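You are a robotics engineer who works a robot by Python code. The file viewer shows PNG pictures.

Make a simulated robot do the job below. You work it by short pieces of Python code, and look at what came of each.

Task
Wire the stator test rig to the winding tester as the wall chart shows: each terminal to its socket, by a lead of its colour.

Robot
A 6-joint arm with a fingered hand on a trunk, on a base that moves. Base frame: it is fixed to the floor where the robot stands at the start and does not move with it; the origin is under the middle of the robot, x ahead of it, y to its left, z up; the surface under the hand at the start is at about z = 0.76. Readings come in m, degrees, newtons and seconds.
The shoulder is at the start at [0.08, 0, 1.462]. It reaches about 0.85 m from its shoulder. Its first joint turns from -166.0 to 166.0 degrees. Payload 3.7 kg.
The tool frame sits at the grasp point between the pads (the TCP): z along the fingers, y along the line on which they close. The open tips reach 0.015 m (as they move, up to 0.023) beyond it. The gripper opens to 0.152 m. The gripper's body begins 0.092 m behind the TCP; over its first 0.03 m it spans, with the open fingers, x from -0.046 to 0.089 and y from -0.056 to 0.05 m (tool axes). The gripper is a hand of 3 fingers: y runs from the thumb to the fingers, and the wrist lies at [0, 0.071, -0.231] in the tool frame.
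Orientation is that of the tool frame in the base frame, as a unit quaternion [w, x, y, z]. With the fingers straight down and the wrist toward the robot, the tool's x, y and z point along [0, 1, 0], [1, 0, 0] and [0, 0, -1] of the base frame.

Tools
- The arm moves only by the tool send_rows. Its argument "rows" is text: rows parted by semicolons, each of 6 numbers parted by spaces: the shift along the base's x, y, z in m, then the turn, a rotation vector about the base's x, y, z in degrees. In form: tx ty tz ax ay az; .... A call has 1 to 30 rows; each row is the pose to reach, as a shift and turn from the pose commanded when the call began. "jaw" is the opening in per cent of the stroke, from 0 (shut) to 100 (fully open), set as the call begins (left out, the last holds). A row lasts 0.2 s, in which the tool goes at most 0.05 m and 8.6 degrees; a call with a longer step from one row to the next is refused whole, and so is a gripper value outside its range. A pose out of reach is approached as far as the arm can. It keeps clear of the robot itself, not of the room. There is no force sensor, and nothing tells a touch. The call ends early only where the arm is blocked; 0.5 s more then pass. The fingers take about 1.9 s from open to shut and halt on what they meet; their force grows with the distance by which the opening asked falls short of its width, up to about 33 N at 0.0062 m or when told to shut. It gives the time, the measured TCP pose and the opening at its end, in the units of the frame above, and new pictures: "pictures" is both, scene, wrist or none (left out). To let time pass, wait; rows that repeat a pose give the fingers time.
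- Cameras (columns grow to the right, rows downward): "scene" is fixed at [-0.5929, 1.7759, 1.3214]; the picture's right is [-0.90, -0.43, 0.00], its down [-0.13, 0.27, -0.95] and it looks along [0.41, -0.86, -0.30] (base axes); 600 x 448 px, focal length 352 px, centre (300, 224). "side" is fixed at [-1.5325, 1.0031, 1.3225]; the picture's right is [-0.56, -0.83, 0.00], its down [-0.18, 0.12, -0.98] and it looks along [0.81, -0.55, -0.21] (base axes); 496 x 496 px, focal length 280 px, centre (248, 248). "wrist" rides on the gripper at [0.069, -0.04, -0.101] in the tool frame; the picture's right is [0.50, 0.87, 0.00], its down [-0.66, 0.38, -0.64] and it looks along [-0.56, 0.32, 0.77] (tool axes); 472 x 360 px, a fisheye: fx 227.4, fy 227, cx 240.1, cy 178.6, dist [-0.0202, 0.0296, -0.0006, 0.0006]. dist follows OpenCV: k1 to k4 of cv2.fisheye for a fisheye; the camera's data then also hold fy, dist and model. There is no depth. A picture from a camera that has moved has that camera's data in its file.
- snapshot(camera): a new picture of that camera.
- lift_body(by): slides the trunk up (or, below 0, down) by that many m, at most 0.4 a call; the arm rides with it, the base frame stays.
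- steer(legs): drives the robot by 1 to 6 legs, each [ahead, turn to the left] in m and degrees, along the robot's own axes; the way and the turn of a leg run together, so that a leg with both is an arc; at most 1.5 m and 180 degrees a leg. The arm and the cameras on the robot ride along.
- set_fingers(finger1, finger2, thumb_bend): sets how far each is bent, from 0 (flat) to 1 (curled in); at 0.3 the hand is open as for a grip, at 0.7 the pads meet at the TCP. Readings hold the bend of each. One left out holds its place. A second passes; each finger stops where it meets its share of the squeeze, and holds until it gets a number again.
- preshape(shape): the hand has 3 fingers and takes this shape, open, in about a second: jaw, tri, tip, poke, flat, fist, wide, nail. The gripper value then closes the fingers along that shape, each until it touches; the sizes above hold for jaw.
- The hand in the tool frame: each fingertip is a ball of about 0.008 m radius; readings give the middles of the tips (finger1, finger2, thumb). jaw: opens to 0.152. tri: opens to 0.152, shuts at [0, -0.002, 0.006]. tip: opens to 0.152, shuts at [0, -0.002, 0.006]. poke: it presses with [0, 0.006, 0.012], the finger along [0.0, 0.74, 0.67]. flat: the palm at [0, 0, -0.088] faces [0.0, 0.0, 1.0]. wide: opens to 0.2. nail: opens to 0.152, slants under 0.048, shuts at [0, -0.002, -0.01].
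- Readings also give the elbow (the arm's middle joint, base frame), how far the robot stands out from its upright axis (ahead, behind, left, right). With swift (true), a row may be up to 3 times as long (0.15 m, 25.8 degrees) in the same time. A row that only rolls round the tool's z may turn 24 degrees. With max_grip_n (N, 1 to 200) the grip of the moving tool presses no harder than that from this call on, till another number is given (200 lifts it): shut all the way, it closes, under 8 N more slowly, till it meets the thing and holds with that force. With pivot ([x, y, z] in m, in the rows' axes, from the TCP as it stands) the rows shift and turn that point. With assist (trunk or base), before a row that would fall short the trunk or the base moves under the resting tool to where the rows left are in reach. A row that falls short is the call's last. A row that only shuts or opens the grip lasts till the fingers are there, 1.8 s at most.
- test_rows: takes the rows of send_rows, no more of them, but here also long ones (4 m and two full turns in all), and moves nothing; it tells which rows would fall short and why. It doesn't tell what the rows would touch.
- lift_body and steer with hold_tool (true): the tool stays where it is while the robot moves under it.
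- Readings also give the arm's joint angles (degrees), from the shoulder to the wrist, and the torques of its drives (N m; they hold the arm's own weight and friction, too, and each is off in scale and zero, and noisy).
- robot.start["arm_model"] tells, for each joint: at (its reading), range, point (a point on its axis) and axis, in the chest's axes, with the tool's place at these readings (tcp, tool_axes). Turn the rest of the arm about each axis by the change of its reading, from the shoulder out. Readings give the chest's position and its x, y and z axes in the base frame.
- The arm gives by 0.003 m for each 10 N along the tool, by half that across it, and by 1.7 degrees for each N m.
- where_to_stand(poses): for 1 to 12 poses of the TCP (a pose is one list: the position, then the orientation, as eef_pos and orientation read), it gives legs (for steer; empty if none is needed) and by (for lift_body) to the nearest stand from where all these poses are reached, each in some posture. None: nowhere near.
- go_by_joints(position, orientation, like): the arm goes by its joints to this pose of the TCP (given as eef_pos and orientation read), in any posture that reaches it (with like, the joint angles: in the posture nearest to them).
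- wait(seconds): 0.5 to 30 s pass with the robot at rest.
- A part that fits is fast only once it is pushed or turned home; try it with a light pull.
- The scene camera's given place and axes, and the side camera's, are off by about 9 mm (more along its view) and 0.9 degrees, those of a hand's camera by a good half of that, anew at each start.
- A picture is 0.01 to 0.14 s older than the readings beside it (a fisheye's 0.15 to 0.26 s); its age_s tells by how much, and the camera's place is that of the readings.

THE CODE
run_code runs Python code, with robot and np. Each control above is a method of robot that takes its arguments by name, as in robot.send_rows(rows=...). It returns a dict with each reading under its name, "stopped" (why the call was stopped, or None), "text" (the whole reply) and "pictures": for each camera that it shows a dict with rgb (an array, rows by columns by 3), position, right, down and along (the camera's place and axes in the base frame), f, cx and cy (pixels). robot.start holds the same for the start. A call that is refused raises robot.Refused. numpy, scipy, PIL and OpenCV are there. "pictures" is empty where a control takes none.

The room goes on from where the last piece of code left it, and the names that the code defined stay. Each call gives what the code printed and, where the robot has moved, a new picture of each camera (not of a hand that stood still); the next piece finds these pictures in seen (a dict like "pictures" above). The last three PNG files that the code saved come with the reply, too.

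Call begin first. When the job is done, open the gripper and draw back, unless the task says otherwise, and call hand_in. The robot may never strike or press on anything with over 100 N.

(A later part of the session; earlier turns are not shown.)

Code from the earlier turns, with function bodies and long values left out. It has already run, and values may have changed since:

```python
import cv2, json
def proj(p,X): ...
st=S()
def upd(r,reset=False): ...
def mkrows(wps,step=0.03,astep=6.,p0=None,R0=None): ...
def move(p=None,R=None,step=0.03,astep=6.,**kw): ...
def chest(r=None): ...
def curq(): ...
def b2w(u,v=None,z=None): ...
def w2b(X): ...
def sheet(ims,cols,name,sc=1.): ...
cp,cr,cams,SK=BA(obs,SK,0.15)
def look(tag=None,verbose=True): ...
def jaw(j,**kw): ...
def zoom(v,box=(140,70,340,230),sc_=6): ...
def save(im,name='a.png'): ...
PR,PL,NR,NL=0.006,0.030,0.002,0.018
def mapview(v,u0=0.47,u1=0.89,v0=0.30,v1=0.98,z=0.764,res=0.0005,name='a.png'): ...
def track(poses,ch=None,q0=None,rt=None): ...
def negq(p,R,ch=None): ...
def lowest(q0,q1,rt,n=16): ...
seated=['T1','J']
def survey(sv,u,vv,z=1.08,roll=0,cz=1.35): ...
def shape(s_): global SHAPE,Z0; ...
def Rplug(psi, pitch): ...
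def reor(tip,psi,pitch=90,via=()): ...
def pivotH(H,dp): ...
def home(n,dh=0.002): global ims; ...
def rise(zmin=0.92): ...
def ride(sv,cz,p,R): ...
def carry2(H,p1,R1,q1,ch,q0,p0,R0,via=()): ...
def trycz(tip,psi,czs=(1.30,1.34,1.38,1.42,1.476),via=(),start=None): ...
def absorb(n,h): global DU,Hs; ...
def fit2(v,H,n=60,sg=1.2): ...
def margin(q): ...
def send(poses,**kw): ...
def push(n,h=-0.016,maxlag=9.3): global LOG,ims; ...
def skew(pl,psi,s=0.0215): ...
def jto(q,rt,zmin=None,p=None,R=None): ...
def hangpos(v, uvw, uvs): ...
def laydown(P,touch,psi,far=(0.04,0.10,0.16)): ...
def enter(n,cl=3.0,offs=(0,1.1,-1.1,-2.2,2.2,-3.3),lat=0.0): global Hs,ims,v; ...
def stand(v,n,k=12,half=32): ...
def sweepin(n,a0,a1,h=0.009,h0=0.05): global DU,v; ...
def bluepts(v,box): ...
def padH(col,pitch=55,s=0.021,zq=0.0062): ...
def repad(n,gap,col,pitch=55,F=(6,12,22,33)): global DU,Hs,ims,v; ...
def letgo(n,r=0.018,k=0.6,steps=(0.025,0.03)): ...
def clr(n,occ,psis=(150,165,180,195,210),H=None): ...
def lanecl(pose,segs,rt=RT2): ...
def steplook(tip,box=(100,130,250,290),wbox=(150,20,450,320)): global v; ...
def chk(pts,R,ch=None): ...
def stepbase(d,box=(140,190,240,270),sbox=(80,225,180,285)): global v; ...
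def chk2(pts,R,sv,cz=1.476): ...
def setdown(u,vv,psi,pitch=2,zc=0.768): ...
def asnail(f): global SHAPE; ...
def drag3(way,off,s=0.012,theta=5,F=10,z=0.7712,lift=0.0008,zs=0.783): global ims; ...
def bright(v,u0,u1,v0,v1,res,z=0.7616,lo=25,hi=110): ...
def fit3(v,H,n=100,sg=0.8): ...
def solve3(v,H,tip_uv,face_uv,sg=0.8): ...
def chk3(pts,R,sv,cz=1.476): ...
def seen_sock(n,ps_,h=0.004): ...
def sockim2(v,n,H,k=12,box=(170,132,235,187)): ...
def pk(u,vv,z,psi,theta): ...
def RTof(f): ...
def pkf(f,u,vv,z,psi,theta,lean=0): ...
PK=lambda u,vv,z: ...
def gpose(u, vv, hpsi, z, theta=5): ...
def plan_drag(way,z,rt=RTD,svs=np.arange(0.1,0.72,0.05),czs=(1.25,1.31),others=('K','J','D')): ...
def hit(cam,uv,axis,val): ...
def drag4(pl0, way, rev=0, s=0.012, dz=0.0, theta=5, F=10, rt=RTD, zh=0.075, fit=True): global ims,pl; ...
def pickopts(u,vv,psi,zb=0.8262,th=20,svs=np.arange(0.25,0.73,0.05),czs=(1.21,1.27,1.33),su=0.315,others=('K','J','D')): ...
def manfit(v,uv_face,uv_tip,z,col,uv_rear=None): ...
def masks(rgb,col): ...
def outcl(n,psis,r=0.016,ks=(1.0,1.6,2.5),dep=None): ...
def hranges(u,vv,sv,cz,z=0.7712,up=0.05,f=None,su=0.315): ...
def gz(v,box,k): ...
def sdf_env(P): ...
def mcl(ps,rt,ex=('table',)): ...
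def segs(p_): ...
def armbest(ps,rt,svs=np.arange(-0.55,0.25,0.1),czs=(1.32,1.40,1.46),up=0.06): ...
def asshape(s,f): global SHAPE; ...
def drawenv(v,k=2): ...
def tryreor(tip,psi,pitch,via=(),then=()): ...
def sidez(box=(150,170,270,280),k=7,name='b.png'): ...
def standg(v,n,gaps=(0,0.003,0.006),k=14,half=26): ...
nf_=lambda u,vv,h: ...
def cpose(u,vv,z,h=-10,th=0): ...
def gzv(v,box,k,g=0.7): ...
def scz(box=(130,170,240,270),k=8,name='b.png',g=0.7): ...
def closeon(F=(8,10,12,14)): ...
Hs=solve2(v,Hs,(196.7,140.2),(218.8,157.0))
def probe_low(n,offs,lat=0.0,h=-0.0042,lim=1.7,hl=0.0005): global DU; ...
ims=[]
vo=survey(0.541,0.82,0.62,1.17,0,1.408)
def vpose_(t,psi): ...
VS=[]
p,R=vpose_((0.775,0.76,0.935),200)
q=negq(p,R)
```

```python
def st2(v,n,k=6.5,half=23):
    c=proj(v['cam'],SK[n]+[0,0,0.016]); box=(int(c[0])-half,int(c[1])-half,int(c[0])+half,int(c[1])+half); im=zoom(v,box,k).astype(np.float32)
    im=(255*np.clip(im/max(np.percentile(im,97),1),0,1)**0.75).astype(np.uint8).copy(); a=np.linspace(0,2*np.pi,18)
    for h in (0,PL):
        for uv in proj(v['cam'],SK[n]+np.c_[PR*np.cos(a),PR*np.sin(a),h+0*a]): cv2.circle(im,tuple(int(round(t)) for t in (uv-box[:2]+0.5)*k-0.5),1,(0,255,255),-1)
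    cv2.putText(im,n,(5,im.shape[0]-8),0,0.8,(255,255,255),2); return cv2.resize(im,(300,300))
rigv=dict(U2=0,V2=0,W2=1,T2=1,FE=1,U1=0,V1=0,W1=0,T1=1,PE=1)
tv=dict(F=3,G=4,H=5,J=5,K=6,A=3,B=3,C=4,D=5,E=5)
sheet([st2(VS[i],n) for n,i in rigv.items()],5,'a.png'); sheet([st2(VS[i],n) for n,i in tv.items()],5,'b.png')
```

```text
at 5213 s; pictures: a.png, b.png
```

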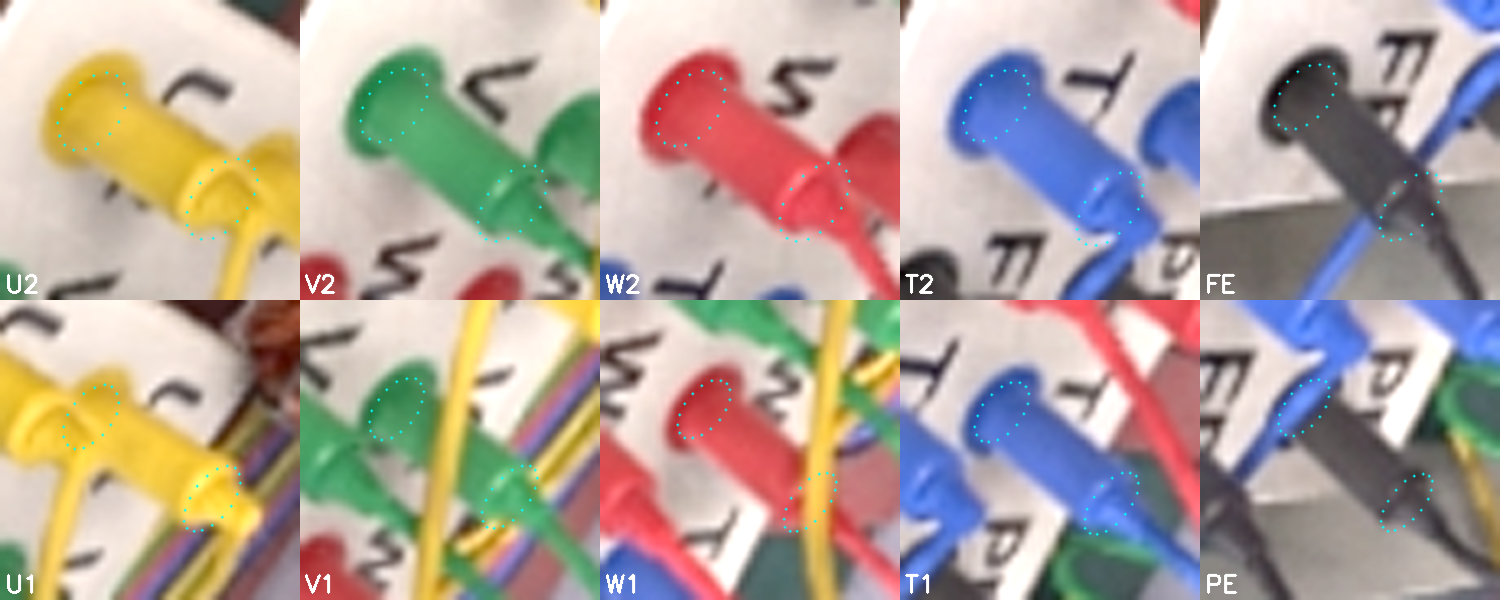

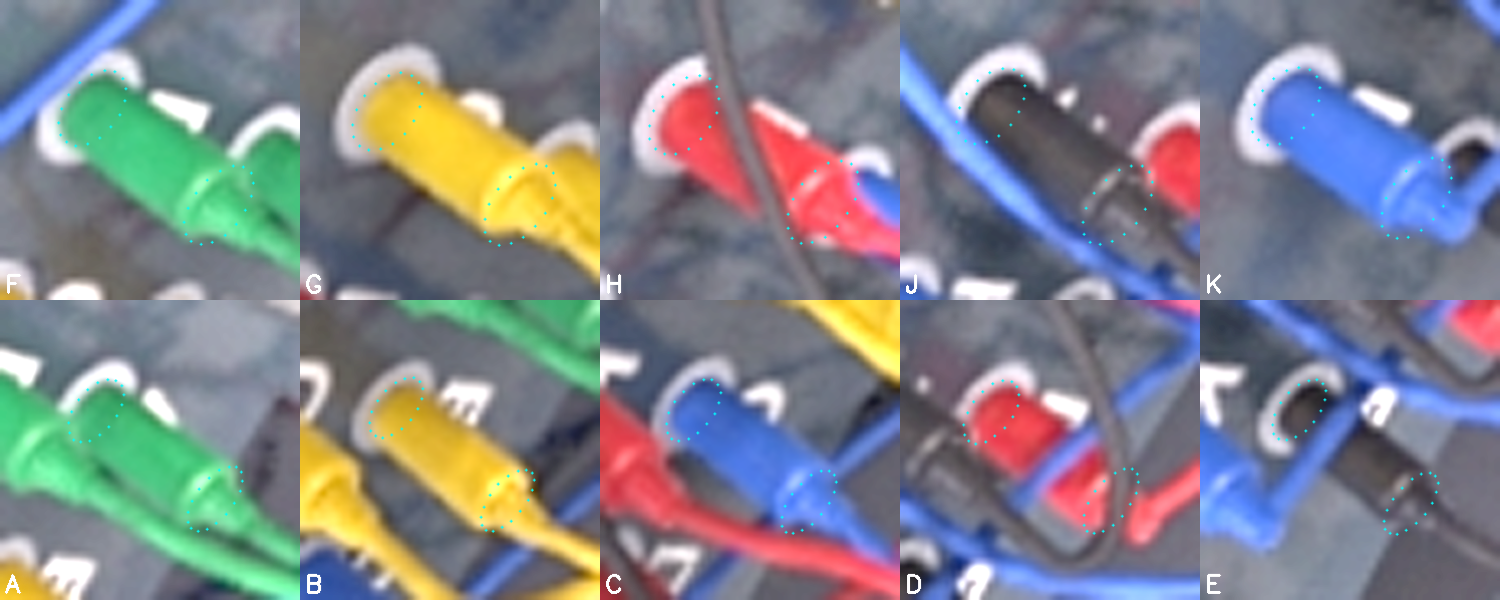

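```python
print(w2b(st.p))
```

```text
[0.76866884 0.41788367 0.96938528]
at 5213 s; pictures: none, as the robot has not moved
```

```python
r=robot.lift_body(by=0.06); upd(r,True)
print(w2b(st.p), chest()[0])
ps=mkrows([(st.p+b2w([-0.12,0,0.08])-b2w([0,0,0]),st.R)],0.015)
tr=track(ps); print(tr if tr is None else {k:tr[k] for k in tr if k=='margin'})
if tr and tr['margin']>2:
    send(ps)
print(w2b(st.p))
```

```text
[0.76864347 0.41748593 1.028     ] [0.1397 0.5436 1.4664]
{'margin': np.float64(-9.1)}
[0.76864347 0.41748593 1.028     ]
at 5214 s; pictures: scene, wrist, side
```

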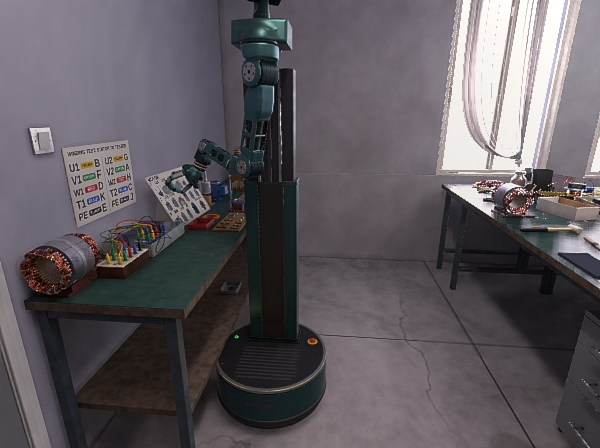

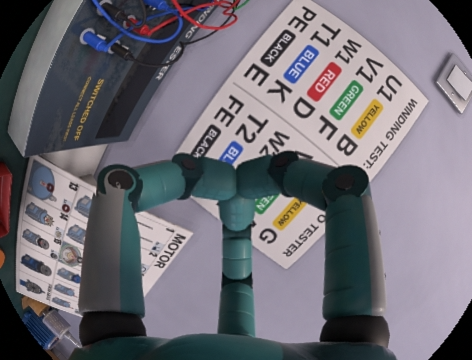

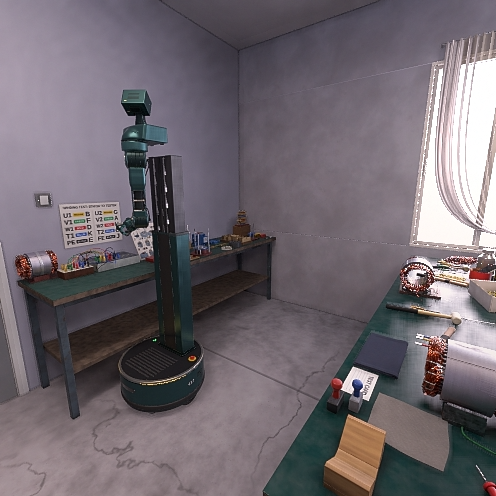

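```python
print(curq())
for d in ([-0.05,0,0.05],[0,0,0.08],[-0.08,0,0],[-0.1,0.05,0.03],[-0.1,-0.05,0.03],[-0.03,0,0.12]):
    ps=mkrows([(st.p+b2w(d)-b2w([0,0,0]),st.R)],0.015)
    tr=track(ps); print(d, None if tr is None else tr['margin'])
```

```text
[123.15867384   6.12184805   0.         103.37359438  19.62630376
 -91.40361433 -47.54694203]
[-0.05, 0, 0.05] 1.4
[0, 0, 0.08] 6.8
[-0.08, 0, 0] -2.6
[-0.1, 0.05, 0.03] 3.6
[-0.1, -0.05, 0.03] -12.6
[-0.03, 0, 0.12] -2.8
at 5214 s; pictures: none, as the robot has not moved
```

```python
move(st.p+np.array([0,0,0.06]),step=0.015)
print(w2b(st.p))
v=survey(0.541,0.70,0.60,1.2,0,1.408)
print(w2b(st.p), chest()[0], curq())
```

```text
[0.76864347 0.41748593 1.088     ]
loc n=3 med px 0.10 true-cmd mm [ 0.   0.1 -0.9] deg [-0.06 -0.07 -0.32] true-read [-0.5  0.6  0.1]
[0.69998701 0.60271001 1.06810852] [0.1396 0.5418 1.4103] [ 89.67299471  -7.26818102   0.         140.41772677  34.69015416
 -73.23741254 115.82594875]
at 5228 s; pictures: scene, wrist, side
```

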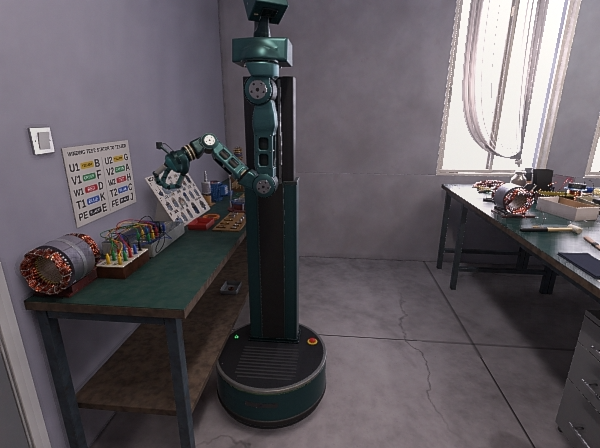

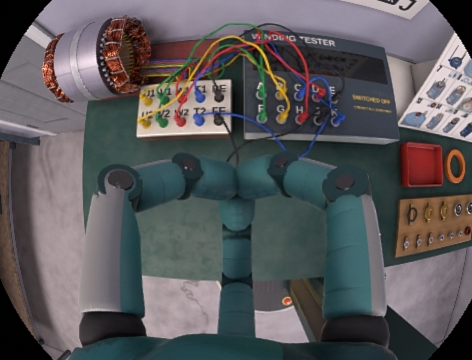

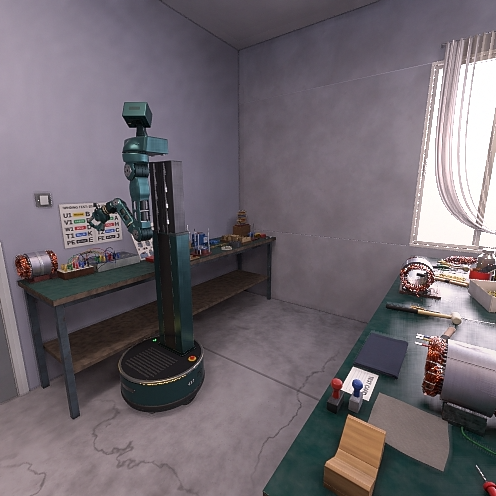

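```python
shape('jaw'); jaw(100)
r=robot.wait(seconds=3)
s=robot.snapshot(camera='wrist')
from PIL import Image
im=Image.fromarray(s['pictures']['wrist']['rgb']).crop((120,10,380,190)).resize((1300,900),Image.LANCZOS); im.save('final_top.png')
print(r['text'][:700])
```

```text
t: 5233.5
eef_pos: [0.4523, 0.8053, 1.068]
orientation: [-0.143, 0.935, -0.083, 0.315]
gripper_width: 0.1508
shape: jaw
bend: [0.3, 0.3, 0.31]
fingertips: [[0.0737, 0.0421, 0.0068], [-0.0718, 0.0415, 0.0061], [-0.0001, -0.084, 0.0053]]
joint angles: [90.0, -7.3, 0.0, 140.6, 34.9, -73.5, 115.7]
joint torques: [1.23, 4.26, -0.96, 4.7, 0.38, 0.71, 0.14]
elbow: [0.1044, 0.6138, 1.0684]
trunk travel left (down, up): [-0.77, 0.07]
robot x, y, heading: [0.1361, 0.542, 110.1]
stands out: [0.268, 0.268, 0.304, 0.433]
chest position: [0.1396, 0.5417, 1.4103]
chest axes: [[-0.3449, 0.9386, 0.0], [-0.9386, -0.3449, 0.0], [0.0001, 0.0, 1.0]]
at 5233 s; pictures: scene, wrist, side, final_top.png
```

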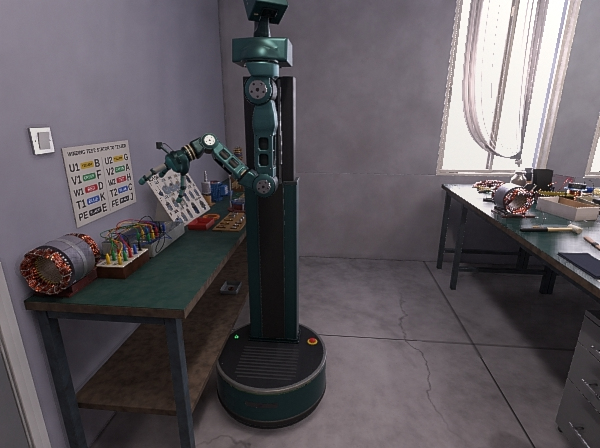

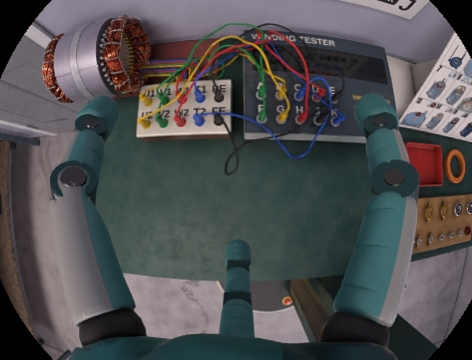

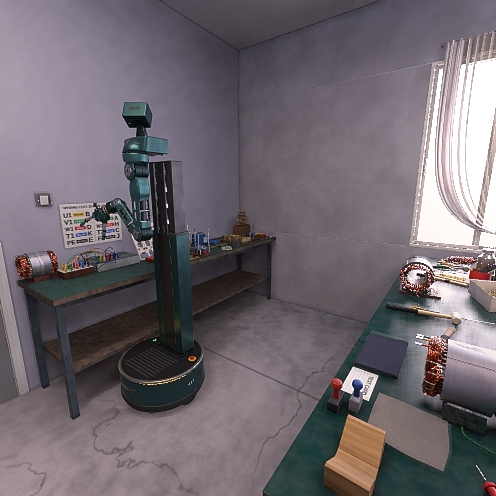

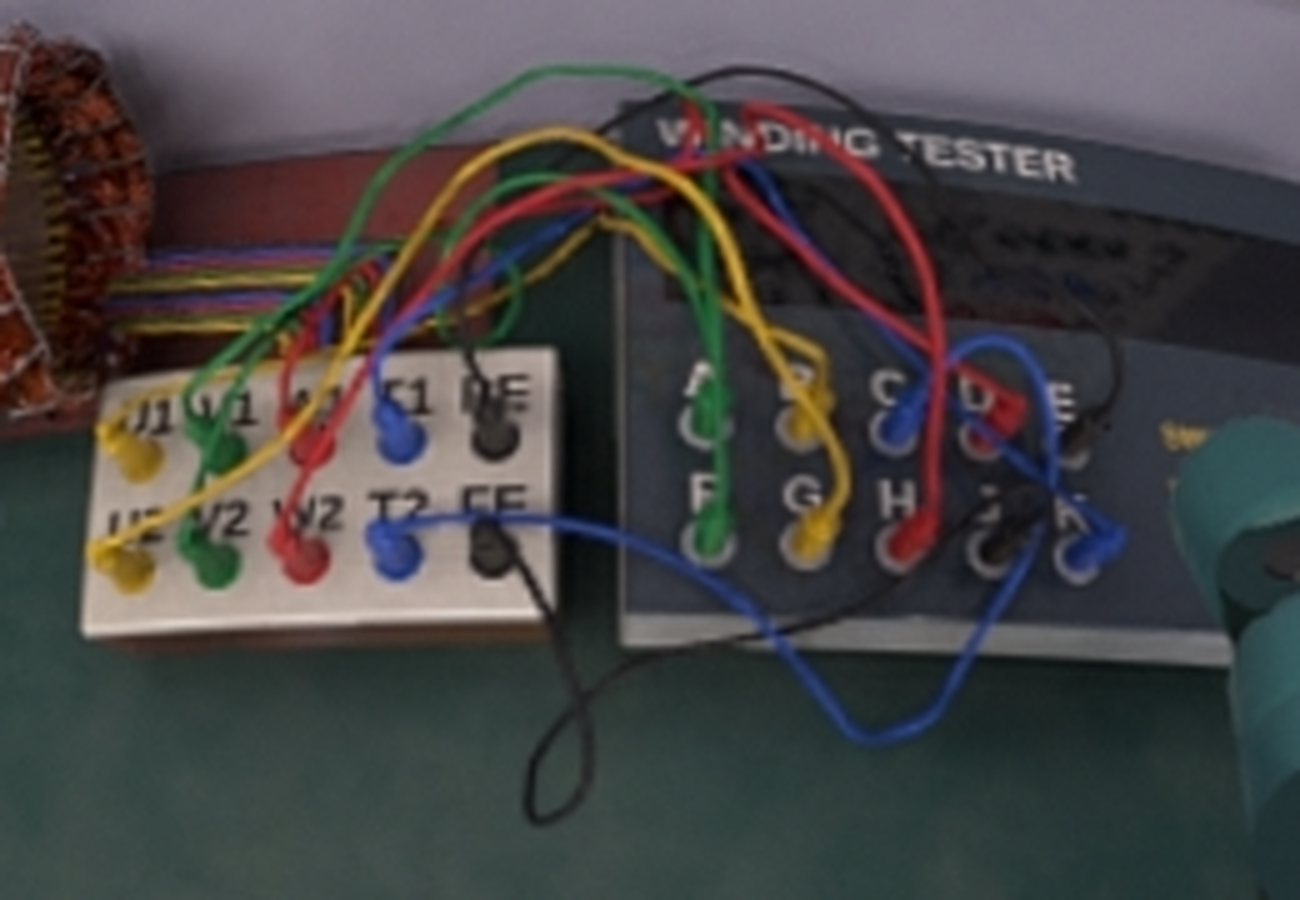

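Request:
hand_in()

```text
Handed in.
```

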